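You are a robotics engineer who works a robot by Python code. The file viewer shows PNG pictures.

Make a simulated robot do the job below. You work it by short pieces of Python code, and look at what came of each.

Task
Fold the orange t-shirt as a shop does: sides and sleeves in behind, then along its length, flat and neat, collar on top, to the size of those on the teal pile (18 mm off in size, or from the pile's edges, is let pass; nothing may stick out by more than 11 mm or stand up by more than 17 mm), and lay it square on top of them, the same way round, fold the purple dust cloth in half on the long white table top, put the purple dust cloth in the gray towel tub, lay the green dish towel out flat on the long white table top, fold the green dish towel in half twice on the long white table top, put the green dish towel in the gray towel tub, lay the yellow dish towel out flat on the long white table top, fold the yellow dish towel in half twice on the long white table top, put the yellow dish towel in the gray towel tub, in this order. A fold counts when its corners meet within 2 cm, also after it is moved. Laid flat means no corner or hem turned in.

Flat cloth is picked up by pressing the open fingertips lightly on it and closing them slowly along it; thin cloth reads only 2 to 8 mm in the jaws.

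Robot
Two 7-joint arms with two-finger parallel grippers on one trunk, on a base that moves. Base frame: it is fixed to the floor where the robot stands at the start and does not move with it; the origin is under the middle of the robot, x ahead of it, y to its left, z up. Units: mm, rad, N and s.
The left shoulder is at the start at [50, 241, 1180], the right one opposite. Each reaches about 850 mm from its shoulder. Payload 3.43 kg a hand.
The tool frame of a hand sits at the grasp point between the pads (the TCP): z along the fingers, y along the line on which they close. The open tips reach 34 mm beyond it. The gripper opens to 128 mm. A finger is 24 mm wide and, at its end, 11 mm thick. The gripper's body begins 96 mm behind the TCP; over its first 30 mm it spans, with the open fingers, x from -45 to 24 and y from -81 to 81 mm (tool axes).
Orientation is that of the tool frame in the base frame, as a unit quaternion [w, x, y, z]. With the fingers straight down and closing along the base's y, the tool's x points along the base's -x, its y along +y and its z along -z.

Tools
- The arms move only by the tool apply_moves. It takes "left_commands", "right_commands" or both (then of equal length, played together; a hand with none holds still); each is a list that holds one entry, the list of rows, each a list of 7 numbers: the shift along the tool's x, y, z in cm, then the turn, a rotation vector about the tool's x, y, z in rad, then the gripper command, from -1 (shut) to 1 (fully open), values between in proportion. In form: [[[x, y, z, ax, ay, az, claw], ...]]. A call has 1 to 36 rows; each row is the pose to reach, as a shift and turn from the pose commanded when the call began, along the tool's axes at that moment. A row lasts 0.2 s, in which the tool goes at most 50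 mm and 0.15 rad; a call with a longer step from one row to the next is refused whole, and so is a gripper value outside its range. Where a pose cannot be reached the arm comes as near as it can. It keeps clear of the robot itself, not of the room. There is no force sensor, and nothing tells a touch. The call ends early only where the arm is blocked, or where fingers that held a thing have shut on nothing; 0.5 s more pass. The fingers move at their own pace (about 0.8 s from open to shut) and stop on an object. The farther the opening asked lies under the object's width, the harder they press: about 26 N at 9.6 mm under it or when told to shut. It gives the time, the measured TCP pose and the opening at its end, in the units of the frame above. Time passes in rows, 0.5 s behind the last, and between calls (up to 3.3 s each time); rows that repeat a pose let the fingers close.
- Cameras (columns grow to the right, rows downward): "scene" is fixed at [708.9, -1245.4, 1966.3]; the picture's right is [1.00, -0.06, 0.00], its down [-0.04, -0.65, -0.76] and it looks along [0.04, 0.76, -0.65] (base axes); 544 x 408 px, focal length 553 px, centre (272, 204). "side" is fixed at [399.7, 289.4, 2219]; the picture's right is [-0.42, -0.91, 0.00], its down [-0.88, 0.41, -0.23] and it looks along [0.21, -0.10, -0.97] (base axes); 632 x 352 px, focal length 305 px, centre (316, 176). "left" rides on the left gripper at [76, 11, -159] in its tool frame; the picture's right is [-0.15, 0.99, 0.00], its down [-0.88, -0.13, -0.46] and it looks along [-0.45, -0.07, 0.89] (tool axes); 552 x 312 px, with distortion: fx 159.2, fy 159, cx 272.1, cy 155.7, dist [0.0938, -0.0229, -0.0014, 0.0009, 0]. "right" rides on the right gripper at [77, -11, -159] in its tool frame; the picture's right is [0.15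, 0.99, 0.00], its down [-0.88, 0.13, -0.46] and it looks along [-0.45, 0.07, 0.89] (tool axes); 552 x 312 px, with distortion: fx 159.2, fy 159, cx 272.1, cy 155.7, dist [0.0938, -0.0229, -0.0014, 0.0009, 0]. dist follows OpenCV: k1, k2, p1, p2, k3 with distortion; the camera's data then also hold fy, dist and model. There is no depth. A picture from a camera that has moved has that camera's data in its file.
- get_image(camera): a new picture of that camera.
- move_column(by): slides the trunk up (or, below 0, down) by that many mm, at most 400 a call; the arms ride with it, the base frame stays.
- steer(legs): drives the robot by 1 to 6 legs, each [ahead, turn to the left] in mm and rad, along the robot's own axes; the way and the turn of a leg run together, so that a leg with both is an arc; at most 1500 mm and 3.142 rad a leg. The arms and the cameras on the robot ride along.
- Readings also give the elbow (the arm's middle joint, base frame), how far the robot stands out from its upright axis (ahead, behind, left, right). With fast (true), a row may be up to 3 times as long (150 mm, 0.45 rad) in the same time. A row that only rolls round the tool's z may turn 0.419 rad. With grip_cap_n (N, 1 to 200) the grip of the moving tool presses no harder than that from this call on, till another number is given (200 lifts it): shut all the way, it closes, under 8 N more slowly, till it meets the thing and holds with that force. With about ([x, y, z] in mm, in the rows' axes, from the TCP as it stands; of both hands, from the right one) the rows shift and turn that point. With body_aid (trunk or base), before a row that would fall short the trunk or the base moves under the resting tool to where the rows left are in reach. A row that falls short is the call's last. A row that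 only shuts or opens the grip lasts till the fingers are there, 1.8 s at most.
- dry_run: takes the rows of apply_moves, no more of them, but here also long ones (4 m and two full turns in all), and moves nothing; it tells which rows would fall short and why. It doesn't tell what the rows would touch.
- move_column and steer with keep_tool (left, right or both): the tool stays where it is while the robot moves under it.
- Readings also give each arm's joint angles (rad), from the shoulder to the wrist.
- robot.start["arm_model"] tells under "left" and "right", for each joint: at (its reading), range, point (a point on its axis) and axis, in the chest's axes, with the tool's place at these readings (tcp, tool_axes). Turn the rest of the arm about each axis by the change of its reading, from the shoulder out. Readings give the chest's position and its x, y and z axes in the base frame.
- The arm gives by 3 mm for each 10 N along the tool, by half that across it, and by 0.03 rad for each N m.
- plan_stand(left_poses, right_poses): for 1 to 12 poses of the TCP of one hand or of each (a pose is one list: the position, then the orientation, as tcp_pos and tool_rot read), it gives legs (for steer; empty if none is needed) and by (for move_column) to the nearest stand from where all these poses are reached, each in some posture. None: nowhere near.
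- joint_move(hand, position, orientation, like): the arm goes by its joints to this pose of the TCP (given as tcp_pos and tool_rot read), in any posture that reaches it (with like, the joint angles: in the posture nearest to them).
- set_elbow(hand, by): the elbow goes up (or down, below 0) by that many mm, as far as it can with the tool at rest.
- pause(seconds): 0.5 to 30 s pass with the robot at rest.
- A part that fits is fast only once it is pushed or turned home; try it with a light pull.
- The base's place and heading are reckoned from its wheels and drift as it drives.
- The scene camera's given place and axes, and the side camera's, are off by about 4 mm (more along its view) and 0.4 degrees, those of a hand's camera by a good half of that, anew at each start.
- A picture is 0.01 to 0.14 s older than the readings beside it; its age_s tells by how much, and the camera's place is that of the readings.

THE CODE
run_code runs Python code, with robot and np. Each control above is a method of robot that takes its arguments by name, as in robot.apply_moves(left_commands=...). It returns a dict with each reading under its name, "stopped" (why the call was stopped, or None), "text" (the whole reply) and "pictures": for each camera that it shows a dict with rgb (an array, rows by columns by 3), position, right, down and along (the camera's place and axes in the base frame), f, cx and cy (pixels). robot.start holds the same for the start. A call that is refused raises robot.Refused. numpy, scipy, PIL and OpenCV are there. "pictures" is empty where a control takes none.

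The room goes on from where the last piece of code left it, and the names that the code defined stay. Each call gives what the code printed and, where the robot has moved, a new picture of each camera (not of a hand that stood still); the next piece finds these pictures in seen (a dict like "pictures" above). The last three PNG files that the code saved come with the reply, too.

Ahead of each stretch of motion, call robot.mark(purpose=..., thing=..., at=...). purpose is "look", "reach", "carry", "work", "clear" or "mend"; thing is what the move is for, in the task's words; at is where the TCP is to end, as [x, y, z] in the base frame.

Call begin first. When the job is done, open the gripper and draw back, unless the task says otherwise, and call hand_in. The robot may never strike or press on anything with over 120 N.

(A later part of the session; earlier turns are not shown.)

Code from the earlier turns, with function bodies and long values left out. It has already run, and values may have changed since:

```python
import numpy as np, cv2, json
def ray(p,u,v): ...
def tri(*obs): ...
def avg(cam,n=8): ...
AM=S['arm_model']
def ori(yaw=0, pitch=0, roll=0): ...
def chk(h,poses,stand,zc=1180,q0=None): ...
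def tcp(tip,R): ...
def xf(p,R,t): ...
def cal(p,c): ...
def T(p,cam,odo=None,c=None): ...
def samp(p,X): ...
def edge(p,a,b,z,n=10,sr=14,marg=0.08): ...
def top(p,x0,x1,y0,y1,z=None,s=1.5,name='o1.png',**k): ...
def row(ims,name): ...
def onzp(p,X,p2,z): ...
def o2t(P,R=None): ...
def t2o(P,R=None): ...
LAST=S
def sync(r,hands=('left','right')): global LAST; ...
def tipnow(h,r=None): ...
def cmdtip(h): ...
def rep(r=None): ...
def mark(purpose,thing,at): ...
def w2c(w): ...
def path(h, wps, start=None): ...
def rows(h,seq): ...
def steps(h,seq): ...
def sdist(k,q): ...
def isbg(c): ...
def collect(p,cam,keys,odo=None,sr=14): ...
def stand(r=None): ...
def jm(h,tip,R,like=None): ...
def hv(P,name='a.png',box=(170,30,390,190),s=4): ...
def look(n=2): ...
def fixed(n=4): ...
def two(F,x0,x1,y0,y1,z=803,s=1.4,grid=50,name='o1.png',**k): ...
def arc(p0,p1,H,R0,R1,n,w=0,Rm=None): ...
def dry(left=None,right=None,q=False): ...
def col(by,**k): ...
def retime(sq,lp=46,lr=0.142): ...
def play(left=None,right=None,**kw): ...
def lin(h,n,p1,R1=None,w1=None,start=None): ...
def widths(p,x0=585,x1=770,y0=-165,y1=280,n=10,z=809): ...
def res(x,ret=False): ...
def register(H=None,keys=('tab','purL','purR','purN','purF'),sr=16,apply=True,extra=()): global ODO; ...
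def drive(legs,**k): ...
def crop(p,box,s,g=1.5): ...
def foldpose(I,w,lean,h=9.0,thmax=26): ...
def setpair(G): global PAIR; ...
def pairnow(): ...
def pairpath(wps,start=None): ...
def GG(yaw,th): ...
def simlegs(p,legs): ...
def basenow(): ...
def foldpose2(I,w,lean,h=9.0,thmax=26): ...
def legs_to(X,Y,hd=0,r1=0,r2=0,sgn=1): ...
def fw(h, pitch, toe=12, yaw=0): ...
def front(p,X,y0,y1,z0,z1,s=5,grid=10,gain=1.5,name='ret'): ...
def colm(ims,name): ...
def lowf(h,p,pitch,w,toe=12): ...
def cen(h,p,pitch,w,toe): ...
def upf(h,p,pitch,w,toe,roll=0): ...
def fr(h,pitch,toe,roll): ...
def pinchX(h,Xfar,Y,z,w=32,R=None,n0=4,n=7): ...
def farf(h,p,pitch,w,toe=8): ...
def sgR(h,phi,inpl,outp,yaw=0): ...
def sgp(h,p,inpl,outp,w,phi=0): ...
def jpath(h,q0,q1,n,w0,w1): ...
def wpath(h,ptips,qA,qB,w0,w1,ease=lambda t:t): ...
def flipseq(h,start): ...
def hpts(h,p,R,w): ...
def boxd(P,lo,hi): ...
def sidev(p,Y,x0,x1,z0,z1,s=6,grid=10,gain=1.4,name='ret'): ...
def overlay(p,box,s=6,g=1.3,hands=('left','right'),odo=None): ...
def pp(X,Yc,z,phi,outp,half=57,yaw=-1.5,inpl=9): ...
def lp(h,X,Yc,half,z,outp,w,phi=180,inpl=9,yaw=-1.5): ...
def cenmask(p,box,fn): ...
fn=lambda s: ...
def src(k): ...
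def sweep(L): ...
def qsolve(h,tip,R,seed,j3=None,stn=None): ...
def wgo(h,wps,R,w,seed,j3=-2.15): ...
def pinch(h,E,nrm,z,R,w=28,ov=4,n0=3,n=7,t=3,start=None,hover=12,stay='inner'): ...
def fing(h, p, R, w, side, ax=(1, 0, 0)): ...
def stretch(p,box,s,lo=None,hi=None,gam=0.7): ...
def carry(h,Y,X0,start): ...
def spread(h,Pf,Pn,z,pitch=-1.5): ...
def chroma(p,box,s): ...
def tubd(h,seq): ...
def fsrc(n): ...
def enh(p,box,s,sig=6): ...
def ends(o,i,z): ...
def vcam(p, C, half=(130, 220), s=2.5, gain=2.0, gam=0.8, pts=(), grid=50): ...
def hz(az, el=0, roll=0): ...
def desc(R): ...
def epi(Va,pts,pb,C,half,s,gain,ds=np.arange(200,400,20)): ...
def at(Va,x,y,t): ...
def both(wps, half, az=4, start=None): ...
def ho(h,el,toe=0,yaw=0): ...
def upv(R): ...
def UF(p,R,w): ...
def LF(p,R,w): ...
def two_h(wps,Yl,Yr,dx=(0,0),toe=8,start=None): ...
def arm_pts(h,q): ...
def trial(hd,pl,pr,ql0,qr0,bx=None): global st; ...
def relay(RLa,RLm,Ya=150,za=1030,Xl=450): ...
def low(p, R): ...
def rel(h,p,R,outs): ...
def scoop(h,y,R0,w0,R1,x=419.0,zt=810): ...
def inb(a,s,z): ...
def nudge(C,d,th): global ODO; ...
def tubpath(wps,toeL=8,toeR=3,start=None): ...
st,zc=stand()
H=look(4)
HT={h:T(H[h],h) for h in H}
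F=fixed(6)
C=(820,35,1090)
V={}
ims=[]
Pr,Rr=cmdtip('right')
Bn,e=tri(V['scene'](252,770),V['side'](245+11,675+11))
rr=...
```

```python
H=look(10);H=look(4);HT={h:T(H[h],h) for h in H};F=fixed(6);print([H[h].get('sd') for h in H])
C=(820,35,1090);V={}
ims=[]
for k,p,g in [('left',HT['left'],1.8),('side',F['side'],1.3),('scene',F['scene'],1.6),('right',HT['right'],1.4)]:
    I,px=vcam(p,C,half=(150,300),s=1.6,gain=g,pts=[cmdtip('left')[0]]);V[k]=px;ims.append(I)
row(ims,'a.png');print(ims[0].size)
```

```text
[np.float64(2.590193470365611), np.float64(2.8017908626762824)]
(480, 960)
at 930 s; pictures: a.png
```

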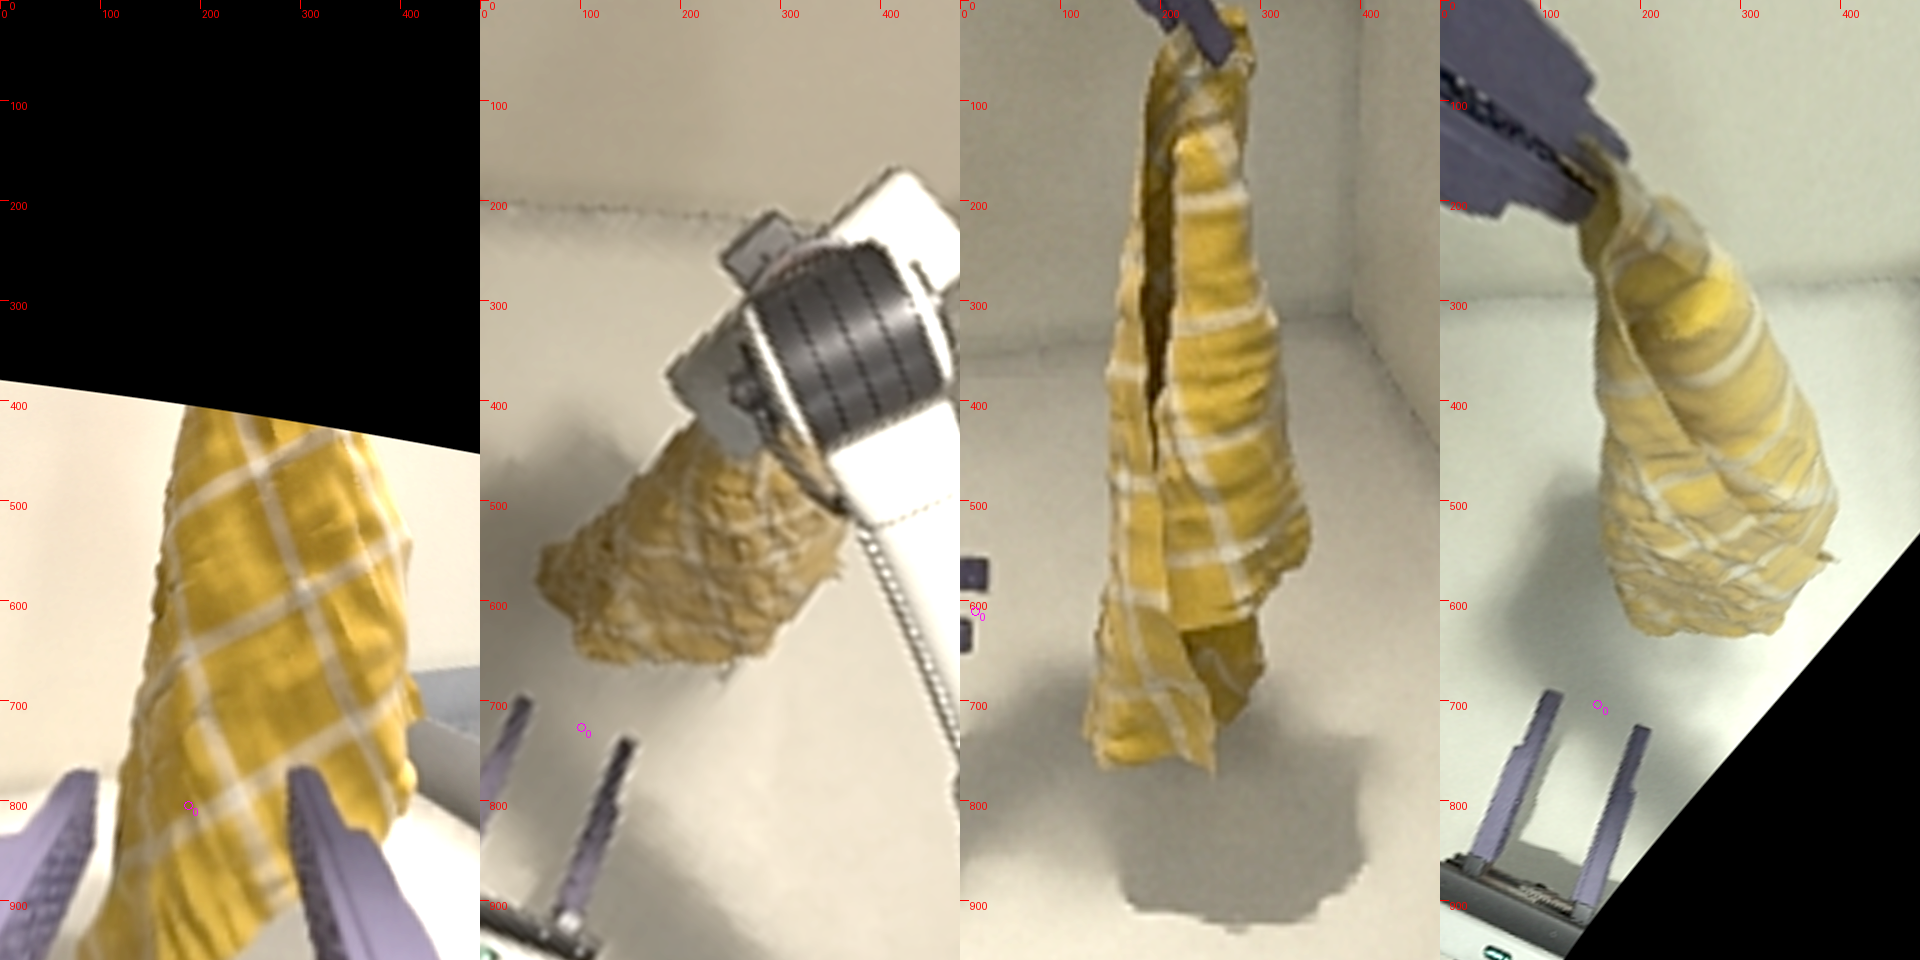

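```python
assert dry(None,rr[:15])
mark('work','yellow dish towel',tcp(*rr[-1][:2]))
play(None,rr[:15],show=False)
Fm=T(avg('scene',1),'scene');Hm=T(avg('left',1),'left')
play(None,rr[15:])
row([vcam(Fm,(820,35,1090),half=(150,300),s=1.4,gain=1.6)[0],vcam(Hm,(820,35,1090),half=(150,300),s=1.4,gain=1.6)[0]],'b.png')
```

```text
right steps (np.float64(0.5), 0.162) every row is in reach
t 937.9 stopped None | base [214. 168.] -0.4 chest z 1212.1
  left tip [684.6 107.9 965.6] err [-0.4 -0.1  0.6] w 60.6 q [ 0.09  0.24 -1.08  2.04 -1.06 -0.85 -2.  ] elb [306. 466. 909.]
  right tip [ 822.5   38.  1368.3] err [ 0.5  0.  -0.7] w 1.9 q [ 2.36  0.04 -1.72  0.57 -1.39  1.79 -0.7 ] elb [ 489.  -68. 1430.]
at 938 s; pictures: scene, right, side, b.png
```

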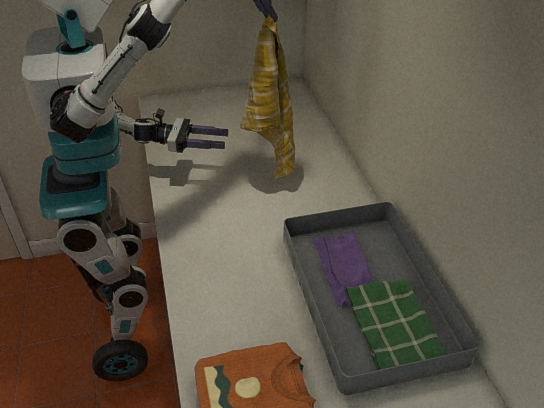

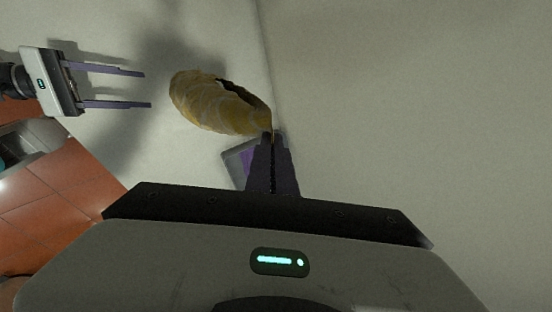

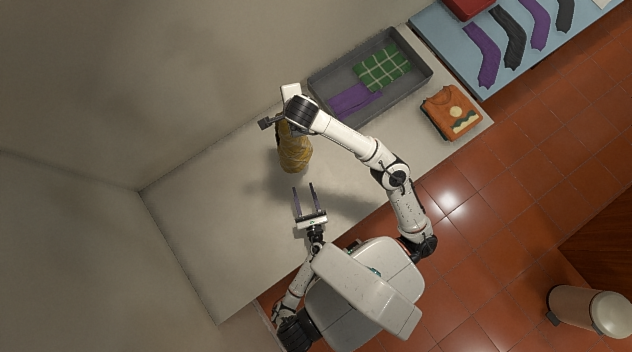

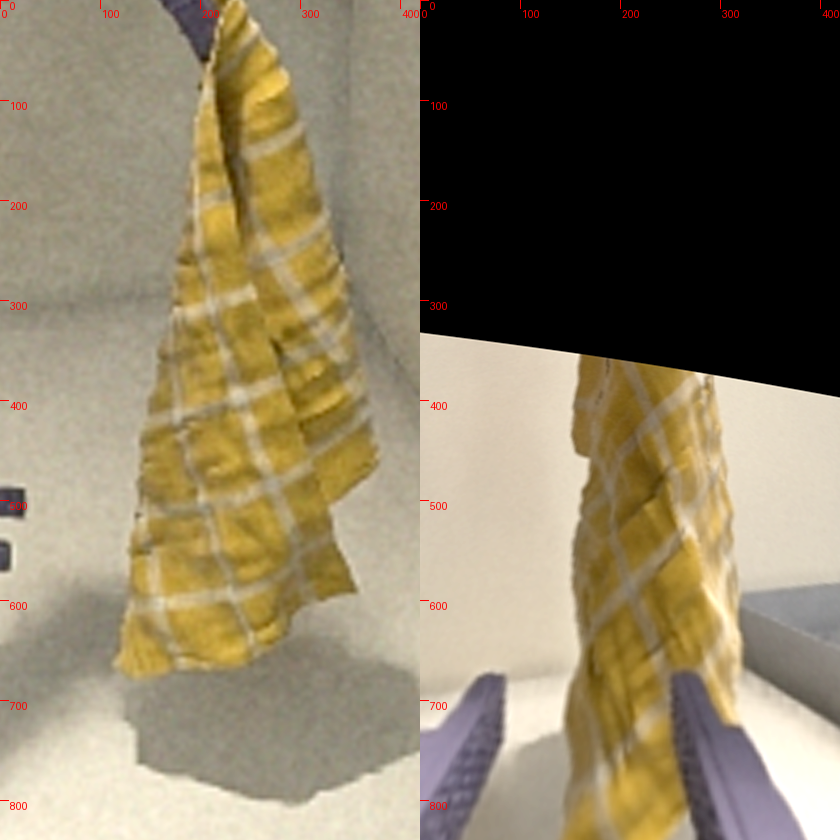

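```python
H=look(14);H=look(4);HT={h:T(H[h],h) for h in H};F=fixed(6);print([H[h].get('sd') for h in H])
C=(820,35,1090);V={}
ims=[]
for k,p,g in [('left',HT['left'],1.8),('side',F['side'],1.3),('scene',F['scene'],1.6),('right',HT['right'],1.9)]:
    I,px=vcam(p,C,half=(150,300),s=1.6,gain=g,pts=[cmdtip('left')[0]]);V[k]=px;ims.append(I)
row(ims,'a.png');print(ims[0].size)
```

```text
[np.float64(3.3835612921850213), np.float64(9.643817950703014)]
(480, 960)
at 944 s; pictures: a.png
```

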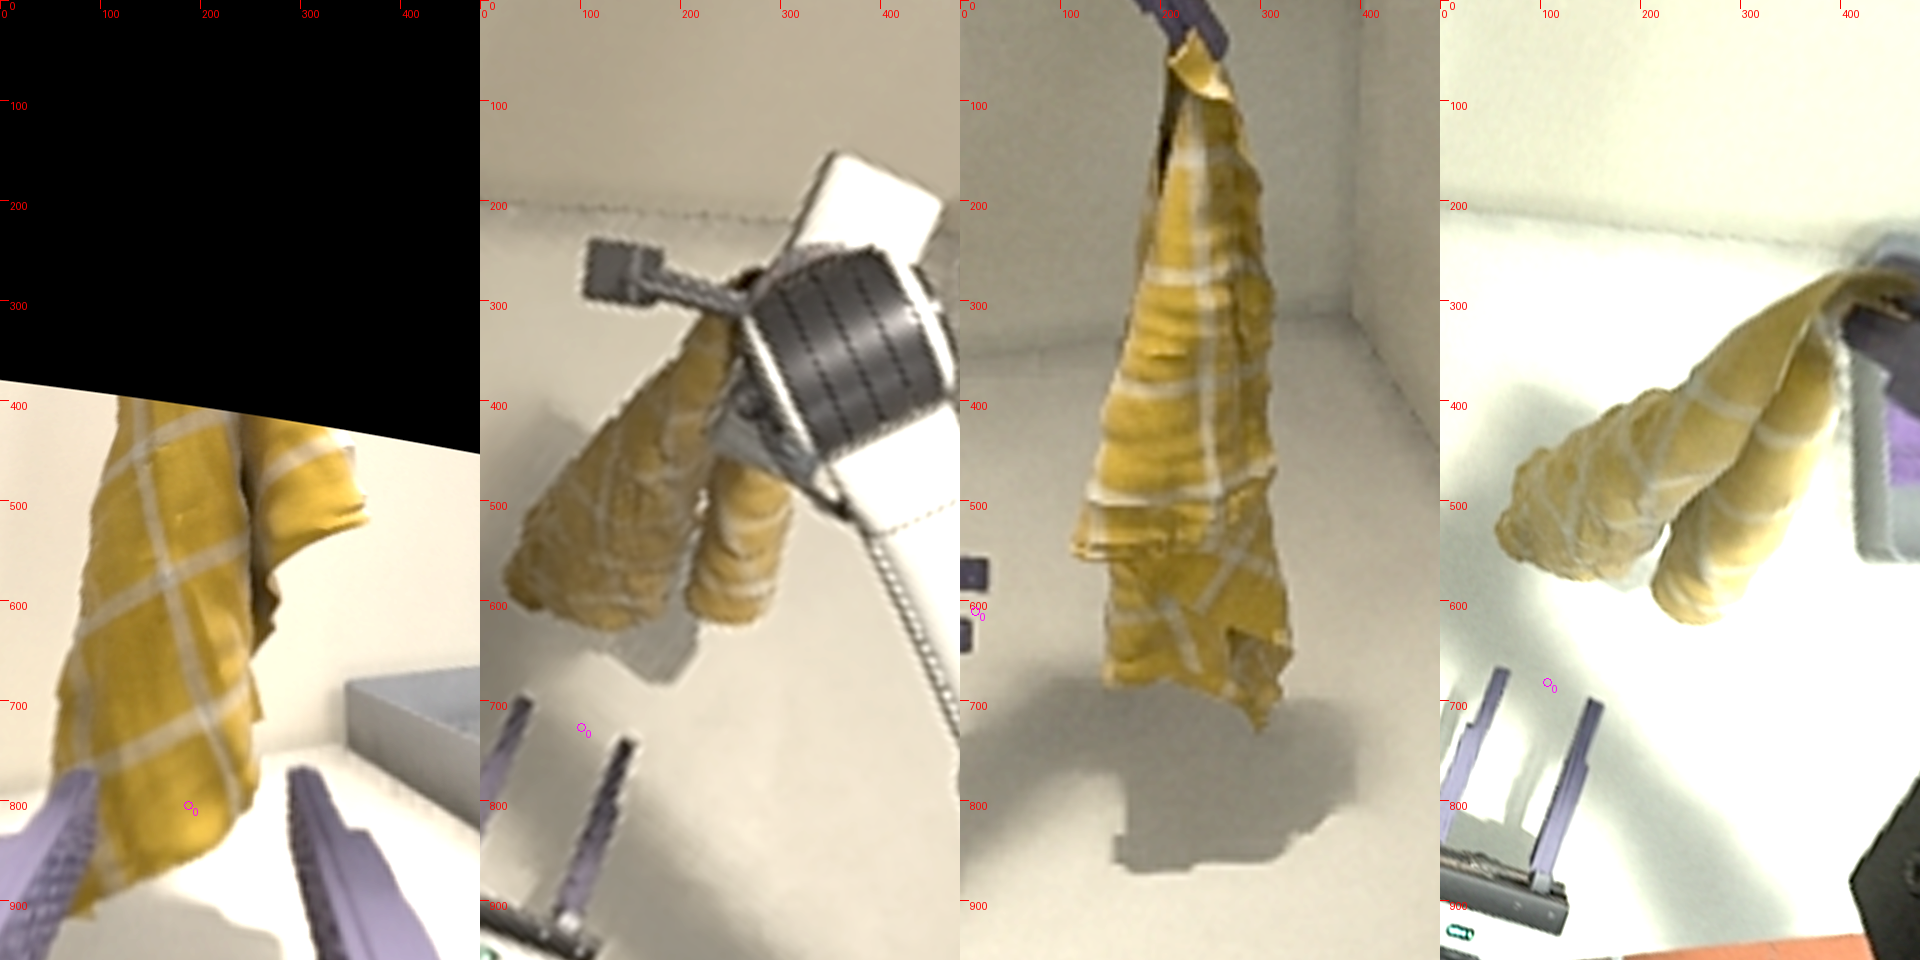

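```python
H=look(10);H=look(6);HT={h:T(H[h],h) for h in H};F=fixed(6);print([H[h].get('sd') for h in H])
C=(810,50,990);V={}
ims=[]
for k,p,g in [('left',HT['left'],1.8),('side',F['side'],1.5),('scene',F['scene'],1.8),('right',HT['right'],1.7)]:
    I,px=vcam(p,C,half=(120,170),s=2.0,gain=g,pts=[cmdtip('left')[0]]);V[k]=px;ims.append(I)
row(ims,'a.png');print(ims[0].size)
```

```text
[np.float64(4.34607569163544), np.float64(4.126344377031661)]
(480, 680)
at 944 s; pictures: a.png
```

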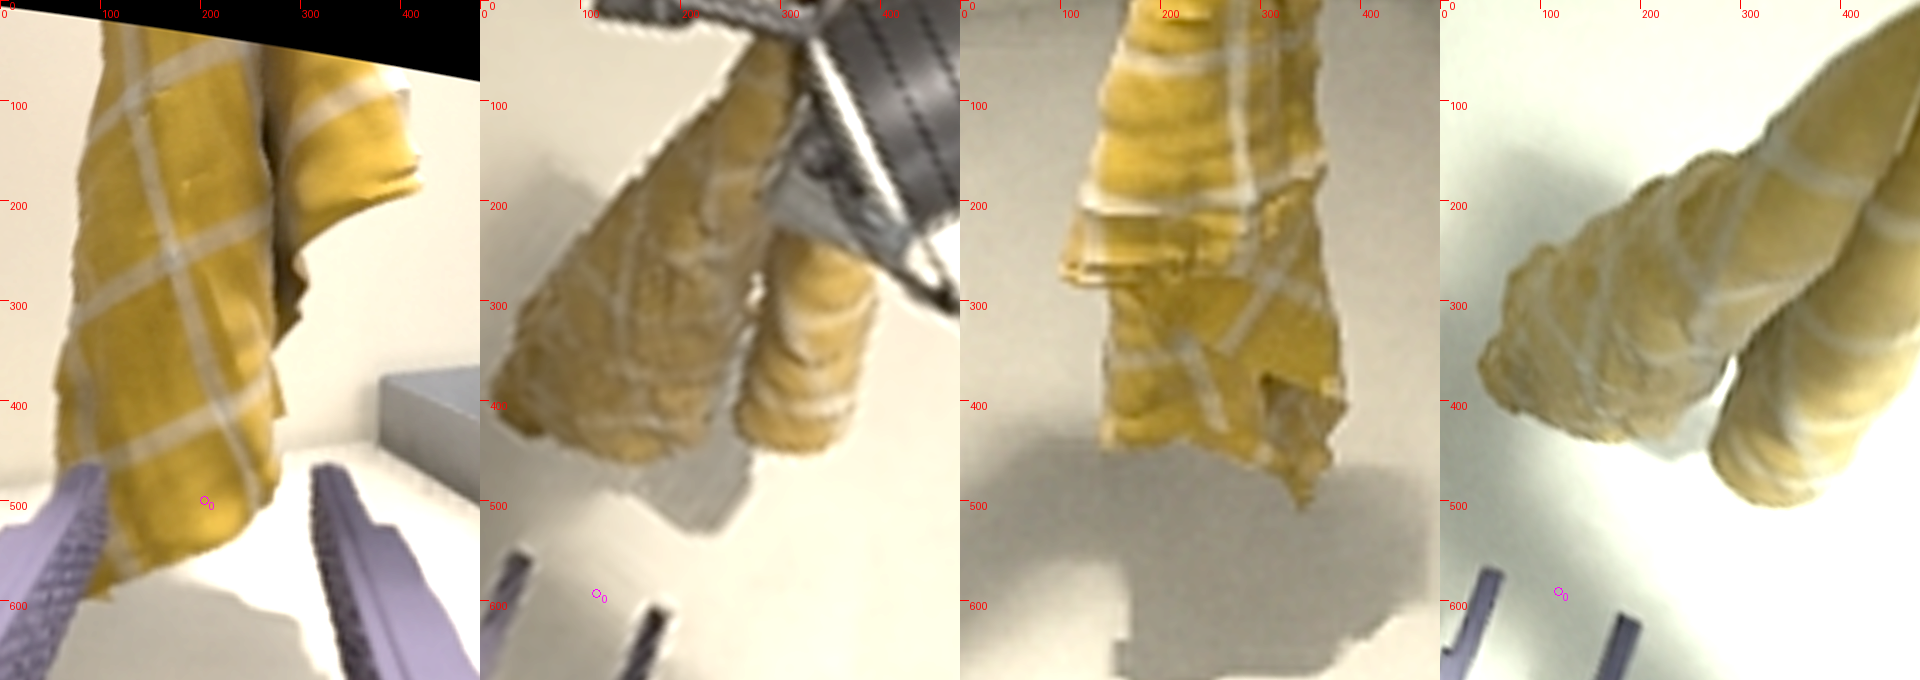

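```python
st,zc=stand()
for tip,az,el in [((812,20,1366),-25,61),((812,0,1366),-35,60),((812,-20,1366),-45,60),((830,-10,1366),-35,56),((800,20,1366),-35,58)]:
    R_=hz(az,el,85);q=np.array(LAST['right_joint angles']);q[6]=2.2
    _=chk('right',[(tcp(tip,R_),R_)],st,zc,q)
    r_=path('right',[(16,tip,hz(az,el,0),0)]);print(dry(None,r_,q=True))
```

```text
right [ 797.   27. 1396.] err 0.0 0.0 q [ 2.38  0.01 -1.79  0.57 -1.39  1.84  2.37] elb [ 485.  -60. 1433.]
True
right [ 798.   10. 1395.] err 0.0 0.0 q [ 2.37 -0.03 -1.85  0.49 -1.42  1.88  2.46] elb [ 487.  -47. 1429.]
True
right [ 800.   -8. 1395.] err 1.0 0.0 q [ 2.35 -0.17 -2.23  0.22 -1.14  1.91  2.44] elb [ 491.   -9. 1417.]
True
right [ 814.    1. 1394.] err 0.0 0.0 q [ 2.36 -0.01 -1.86  0.54 -1.46  1.82  2.47] elb [ 489.  -54. 1428.]
True
right [ 785.   30. 1395.] err 0.0 0.0 q [ 2.4  -0.01 -1.84  0.64 -1.41  1.88  2.58] elb [ 480.  -54. 1437.]
True
at 944 s; pictures: scene, side
```

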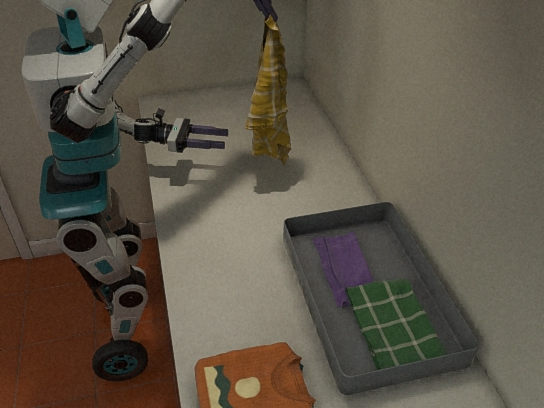

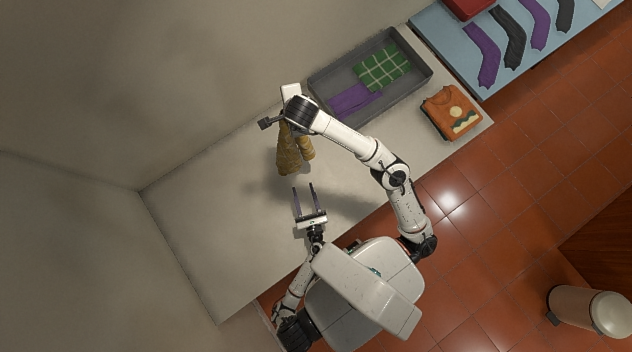

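```python
rr=path('right',[(7,(821,30,1370),hz(-20,60,-35),0),(7,(819,20,1370),hz(-29,59,20),0),(9,(818,15,1370),hz(-35,58,72),0)])
assert dry(None,rr)
mark('work','yellow dish towel',tcp(*rr[-1][:2]))
play(None,rr)
```

```text
right steps (np.float64(1.2), 0.172) every row is in reach
t 949.8 stopped None | base [214. 168.] -0.4 chest z 1212.8
  left tip [684.5 107.7 965.7] err [-0.5 -0.3  0.7] w 60.6 q [ 0.09  0.24 -1.08  2.04 -1.06 -0.84 -1.99] elb [306. 466. 910.]
  right tip [ 817.7   14.7 1369.9] err [-0.3 -0.3 -0.1] w 1.9 q [ 2.37 -0.1  -1.93  0.4  -1.37  1.86  2.21] elb [ 486.  -24. 1428.]
at 950 s; pictures: scene, right, side
```

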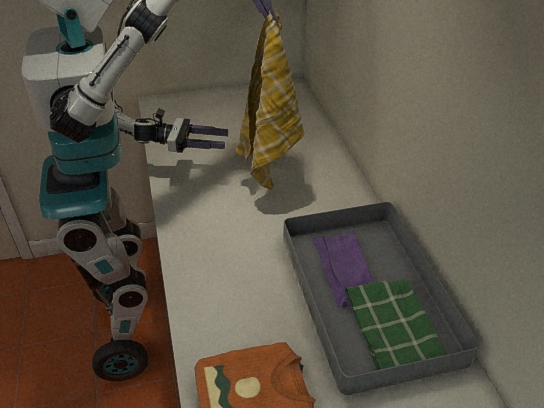

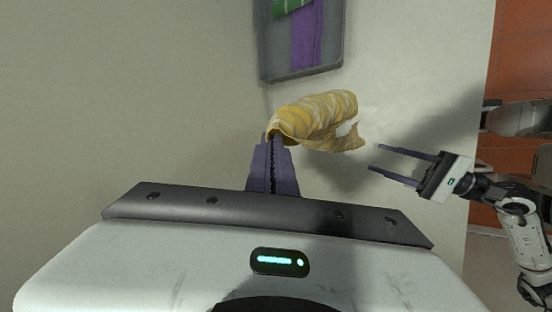

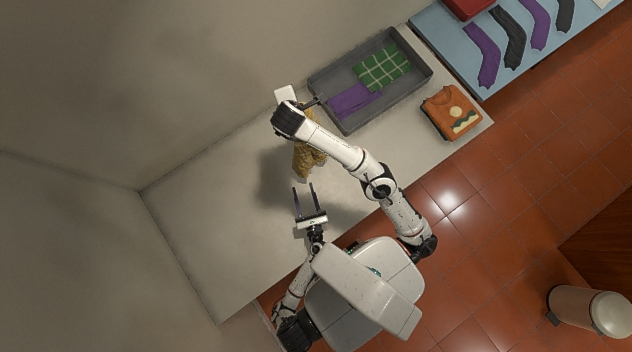

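```python
H=look(20);H=look(5);HT={h:T(H[h],h) for h in H};F=fixed(6);print([H[h].get('sd') for h in H])
C=(800,30,990);V={}
ims=[]
for k,p,g in [('left',HT['left'],1.8),('side',F['side'],1.5),('scene',F['scene'],1.8),('right',HT['right'],1.5)]:
    I,px=vcam(p,C,half=(120,170),s=2.0,gain=g,pts=[cmdtip('left')[0]]);V[k]=px;ims.append(I)
row(ims,'a.png');print(ims[0].size)
```

```text
[np.float64(3.923208906506481), np.float64(3.613475184314114)]
(480, 680)
at 958 s; pictures: a.png
```

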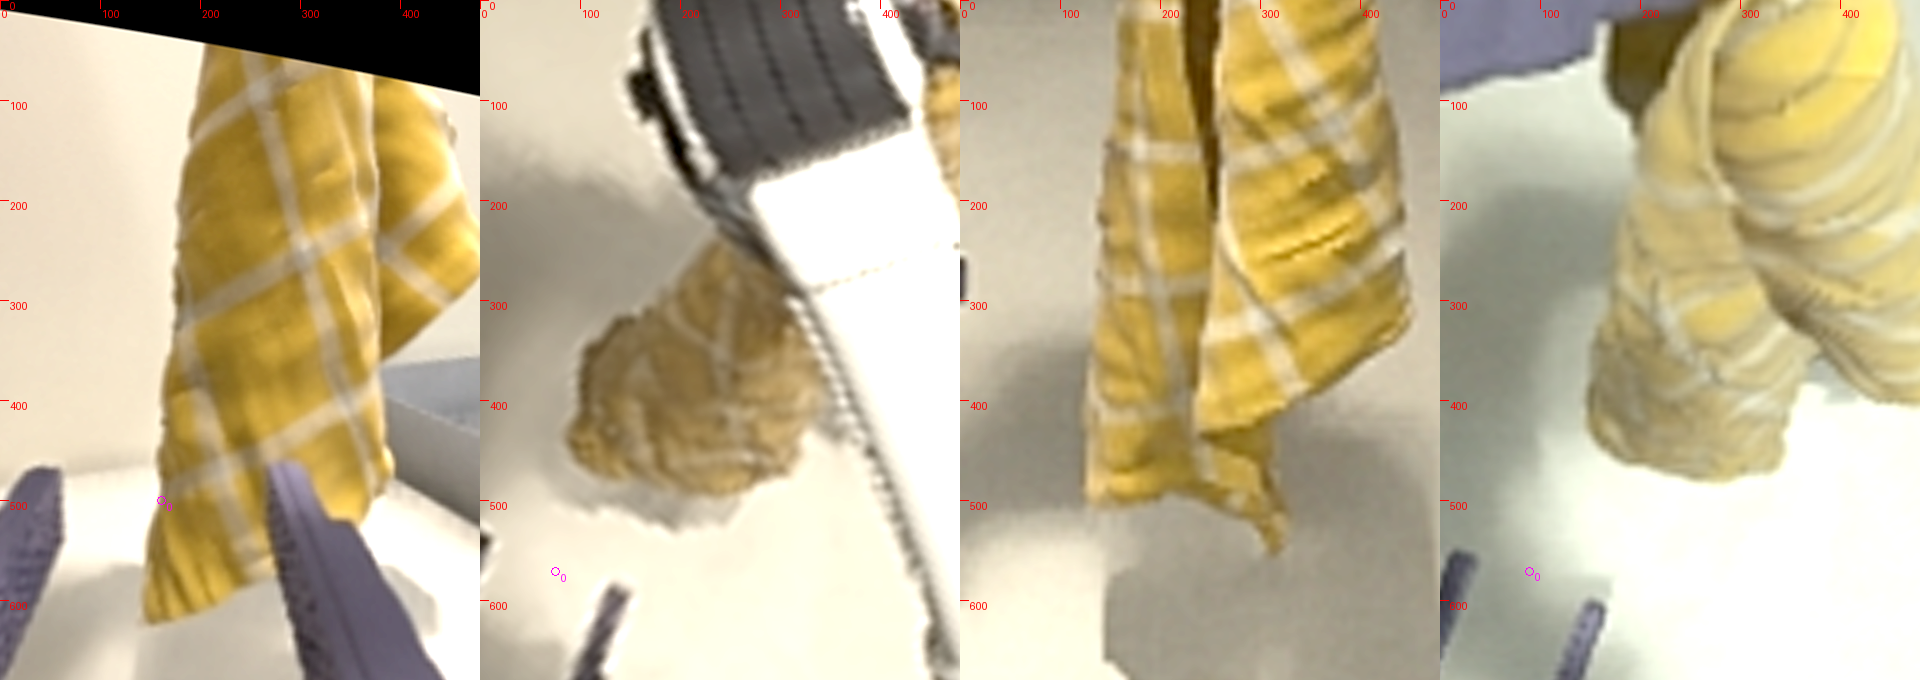

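```python
H=look(12);HT={h:T(H[h],h) for h in H};F=fixed(14);print([H[h].get('sd') for h in H])
C=(810,30,940);V={}
ims=[]
for k,p,g in [('left',HT['left'],1.8),('scene',F['scene'],1.9),('side',F['side'],1.5)]:
    I,px=vcam(p,C,half=(105,125),s=3.0,gain=g);V[k]=px;ims.append(I)
row(ims,'a.png');print(ims[0].size)
row([stretch(H['right'],(245,70,380,170),8,10,190,gam=0.7),vcam(F['scene'],(820,15,1200),half=(100,200),s=2.2,gain=1.8)[0]],'b.png')
```

```text
[np.float64(4.91948542918576), np.float64(5.585173957336217)]
(630, 750)
at 958 s; pictures: a.png, b.png
```

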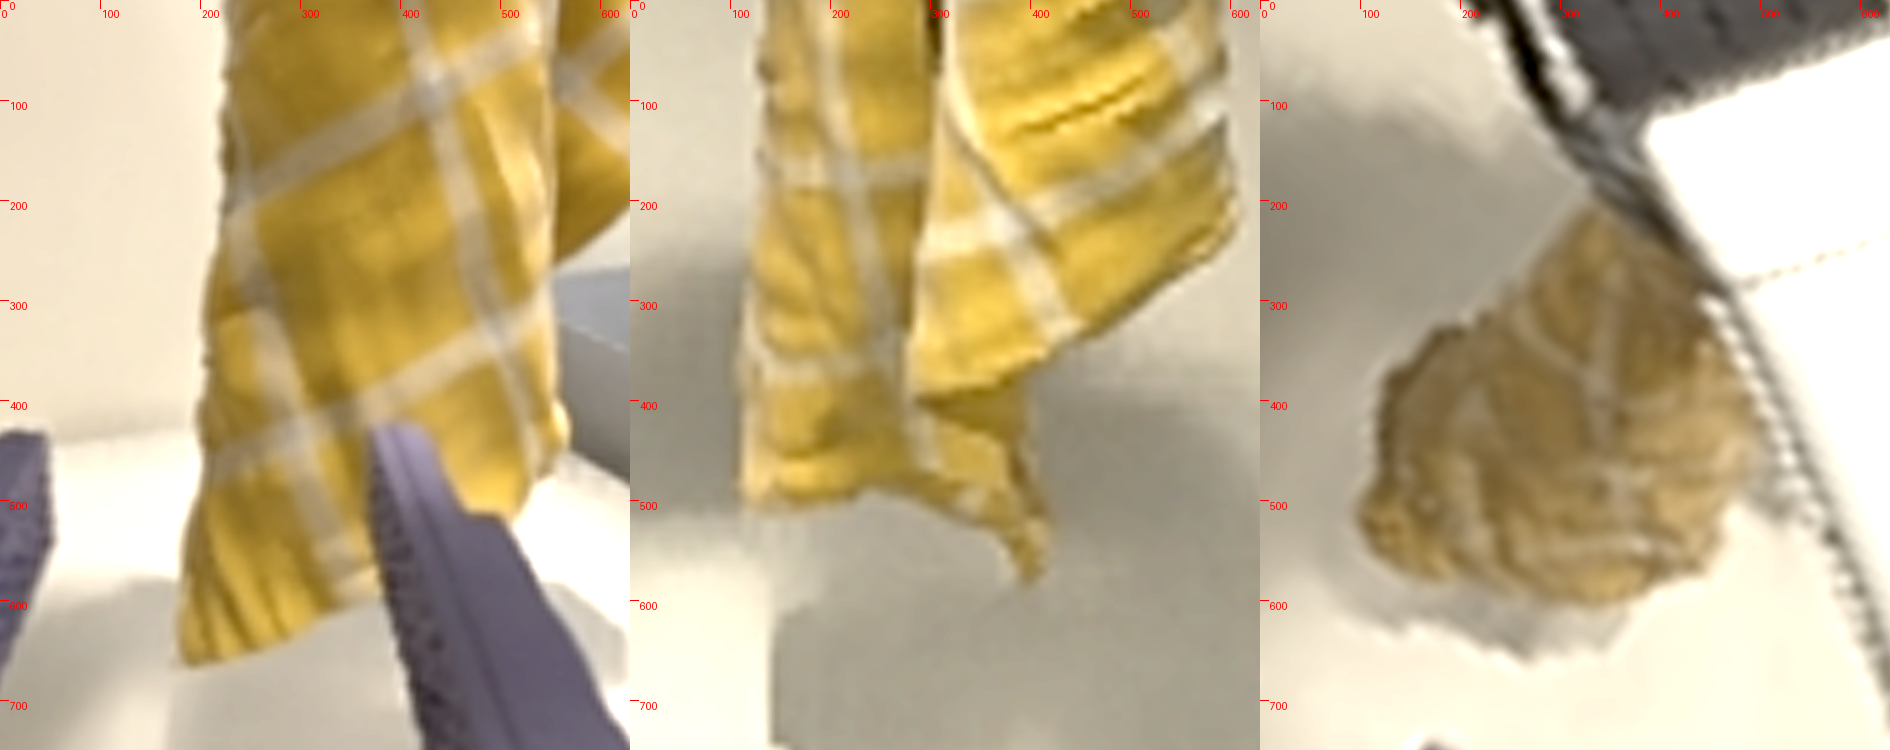

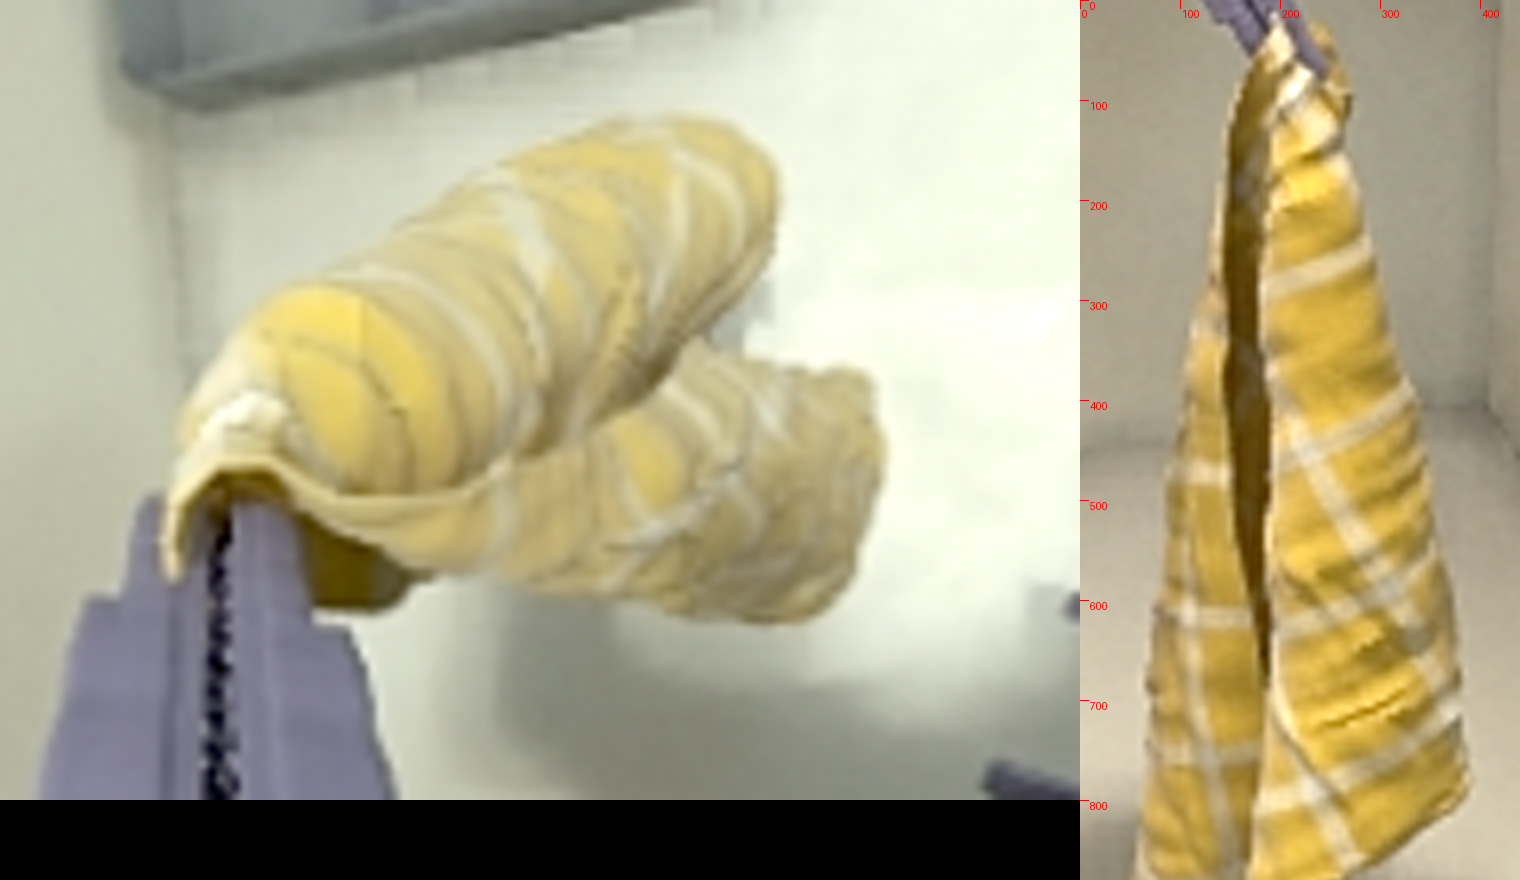

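```python
Pr,Rr=cmdtip('right')
for nm,pt in [('B?',(400,585)),('D',(285,405)),('foldL',(120,510))]:
    o,d=ray(*V['scene'](*pt))
    t0=(900-o[2])/d[2]
    print(nm,[( (o+d*t).round().tolist(),round(np.linalg.norm(o+d*t-Pr))) for t in t0+np.array([-180,-120,-60,0,60,120])])
print(tri(V['scene'](120,510),V['left'](185,665)),tri(V['side'](105+21,515+21),V['left'](185,665)))
print(tri(V['scene'](400,585),V['left'](565,450)),tri(V['scene'](400,585),V['side'](545+21,510+21)))
```

```text
B? [([786.0, -174.0, 1011.0], 407), ([798.0, -128.0, 974.0], 422), ([810.0, -83.0, 937.0], 444), ([822.0, -37.0, 900.0], 473), ([834.0, 9.0, 863.0], 507), ([847.0, 54.0, 826.0], 546)]
D [([775.0, -72.0, 1006.0], 377), ([786.0, -25.0, 971.0], 402), ([798.0, 22.0, 935.0], 435), ([809.0, 69.0, 900.0], 473), ([820.0, 116.0, 865.0], 515), ([831.0, 164.0, 829.0], 561)]
foldL [([714.0, -116.0, 1009.0], 398), ([723.0, -69.0, 973.0], 417), ([732.0, -22.0, 936.0], 444), ([741.0, 25.0, 900.0], 476), ([751.0, 71.0, 864.0], 514), ([760.0, 118.0, 827.0], 555)]
(array([759.178,  86.446, 863.408]), [11.1, 11.1]) (array([770.567,  87.701, 867.543]), [2.0, 2.0])
(array([808.782, -62.941, 908.944]), [12.2, 12.2]) (array([790.986, -62.173, 915.322]), [24.9, 24.9])
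at 958 s; pictures: none, as the robot has not moved
```

```python
st,zc=stand()
rr=path('right',[(6,(800,50,1372),hz(-8,58,72),0),(6,(765,90,1372),hz(28,57,72),0),(6,(725,120,1372),hz(64,56,72),0),(9,(695,130,1372),hz(92,55,72),0)])
_=chk('right',[(tcp(*x[:2]),x[1]) for x in rr[2::3]],st,zc,LAST['right_joint angles'])
Rl=hz(-72,2,0)
l=path('left',[(7,(672,205,965),hz(-32,2,0),64),(10,(700,290,955),hz(-55,2,0),70),(10,(730,285,945),Rl,76)])
_=chk('left',[(tcp(*x[:2]),x[1]) for x in l[2::4]]+[(tcp((770,160,945),Rl),Rl)],st,zc,LAST['left_joint angles'])
print(dry(l,rr))
```

```text
right [ 796.   36. 1400.] err 0.0 0.0 q [ 2.43  0.02 -1.9   0.65 -1.3   1.78  2.2 ] elb [ 475.  -61. 1443.]
right [ 782.   53. 1401.] err 0.0 0.0 q [ 2.46  0.16 -1.82  0.87 -1.25  1.68  2.05] elb [ 465. -104. 1450.]
right [ 766.   67. 1401.] err 0.0 0.0 q [ 2.46  0.27 -1.74  1.02 -1.2   1.61  1.86] elb [ 461. -139. 1446.]
right [ 749.   81. 1401.] err 0.0 0.0 q [ 2.42  0.36 -1.64  1.1  -1.13  1.57  1.6 ] elb [ 465. -164. 1435.]
right [ 731.   94. 1400.] err 0.0 0.0 q [ 2.35  0.4  -1.54  1.09 -1.03  1.58  1.3 ] elb [ 474. -177. 1420.]
right [ 717.  103. 1400.] err 0.0 0.0 q [ 2.29  0.39 -1.46  1.03 -0.95  1.64  1.02] elb [ 485. -175. 1409.]
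right [ 707.  106. 1400.] err 0.0 0.0 q [ 2.25  0.36 -1.42  0.94 -0.89  1.72  0.8 ] elb [ 495. -166. 1402.]
right [ 699.  109. 1400.] err 0.0 0.0 q [ 2.23  0.32 -1.4   0.84 -0.83  1.8   0.61] elb [ 501. -153. 1400.]
right [ 696.  111. 1400.] err 0.0 0.0 q [ 2.23  0.29 -1.42  0.79 -0.79  1.83  0.53] elb [ 503. -146. 1401.]
left [649. 152. 966.] err 0.0 0.0 q [ 0.07  0.39 -1.04  2.13 -0.99 -0.77 -1.96] elb [303. 511. 921.]
left [643. 223. 966.] err 0.0 0.0 q [ 0.02  0.74 -0.89  2.25 -0.93 -0.52 -1.75] elb [290. 607. 974.]
left [653. 273. 964.] err 0.0 0.0 q [-0.13  0.86 -0.57  2.18 -1.1  -0.1  -1.43] elb [ 263.  637. 1003.]
left [672. 311. 959.] err 0.0 0.0 q [-0.2   0.7  -0.19  2.   -1.08  0.47 -1.44] elb [244. 606. 974.]
left [689. 319. 954.] err 0.0 0.0 q [-0.05  0.69 -0.19  1.82 -0.99  0.72 -1.49] elb [279. 602. 970.]
left [709. 318. 949.] err 0.0 0.0 q [ 0.14  0.66 -0.26  1.61 -0.95  0.95 -1.54] elb [326. 594. 970.]
left [719. 317. 946.] err 0.0 0.0 q [ 0.24  0.64 -0.3   1.49 -0.93  1.06 -1.56] elb [350. 588. 972.]
left [759. 192. 946.] err 0.0 0.0 q [ 0.42  0.41 -0.51  1.41 -1.11  0.86 -1.48] elb [406. 523. 958.]
left steps (np.float64(19.8), 0.043) right steps (np.float64(7.8), 0.114) every row is in reach
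True
at 958 s; pictures: scene, side
```

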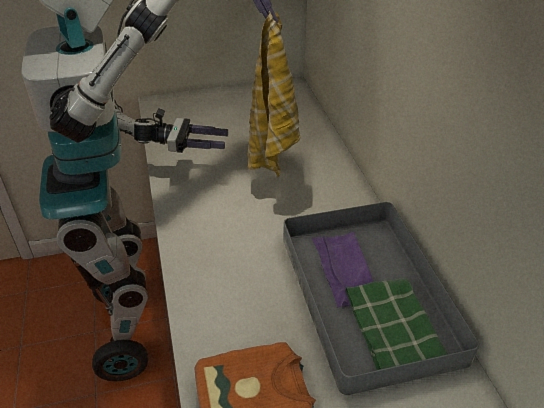

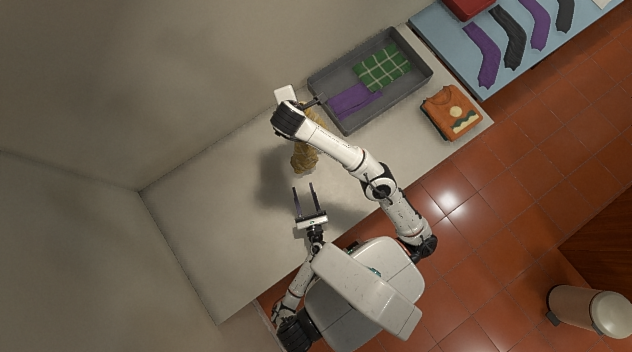

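```python
mark('reach','yellow dish towel corner',tcp((770,160,945),Rl))
play(l,rr)
```

```text
t 963.7 stopped None | base [214. 168.] -0.4 chest z 1213.0
  left tip [729.2 284.3 944.6] err [-0.8 -0.7 -0.4] w 75.6 q [ 0.24  0.64 -0.31  1.49 -0.92  1.05 -1.57] elb [350. 590. 973.]
  right tip [ 695.4  129.8 1371.5] err [ 0.4 -0.2 -0.5] w 1.9 q [ 2.2   0.28 -1.32  0.78 -0.87  1.87  0.55] elb [ 510. -143. 1395.]
at 964 s; pictures: scene, right, left, side
```

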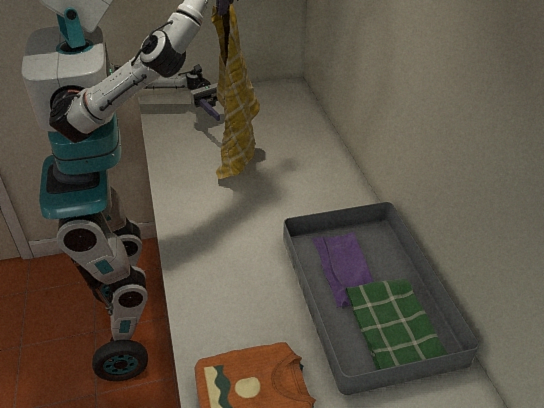

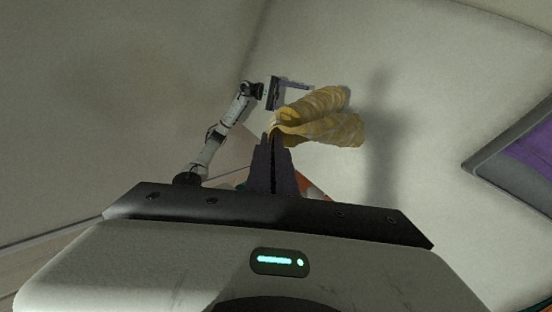

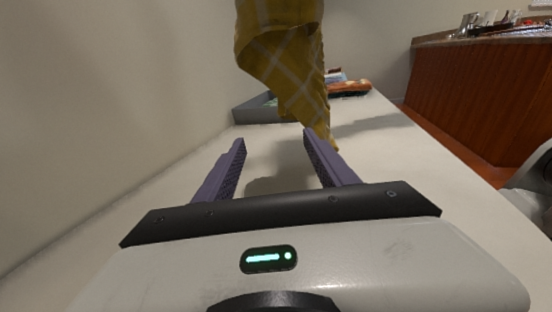

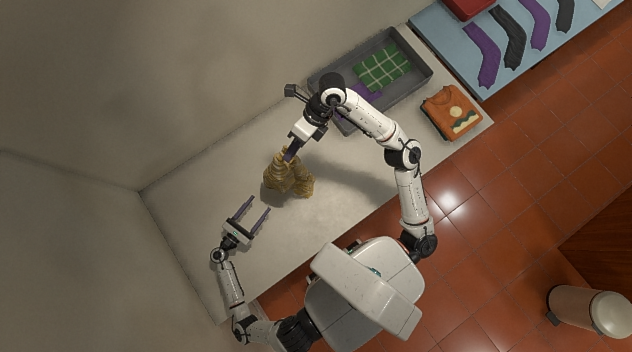

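```python
H=look(25);H=look(5);HT={h:T(H[h],h) for h in H};F=fixed(6);print([H[h].get('sd') for h in H])
C=(715,140,980);V={}
ims=[]
for k,p,g in [('left',HT['left'],1.8),('side',F['side'],1.5),('scene',F['scene'],1.8),('right',HT['right'],1.5)]:
    I,px=vcam(p,C,half=(120,170),s=2.0,gain=g,pts=[cmdtip('left')[0]]);V[k]=px;ims.append(I)
row(ims,'a.png');print(ims[0].size)
```

```text
[np.float64(6.089719664542398), np.float64(3.3528139952816787)]
(480, 680)
at 965 s; pictures: a.png
```

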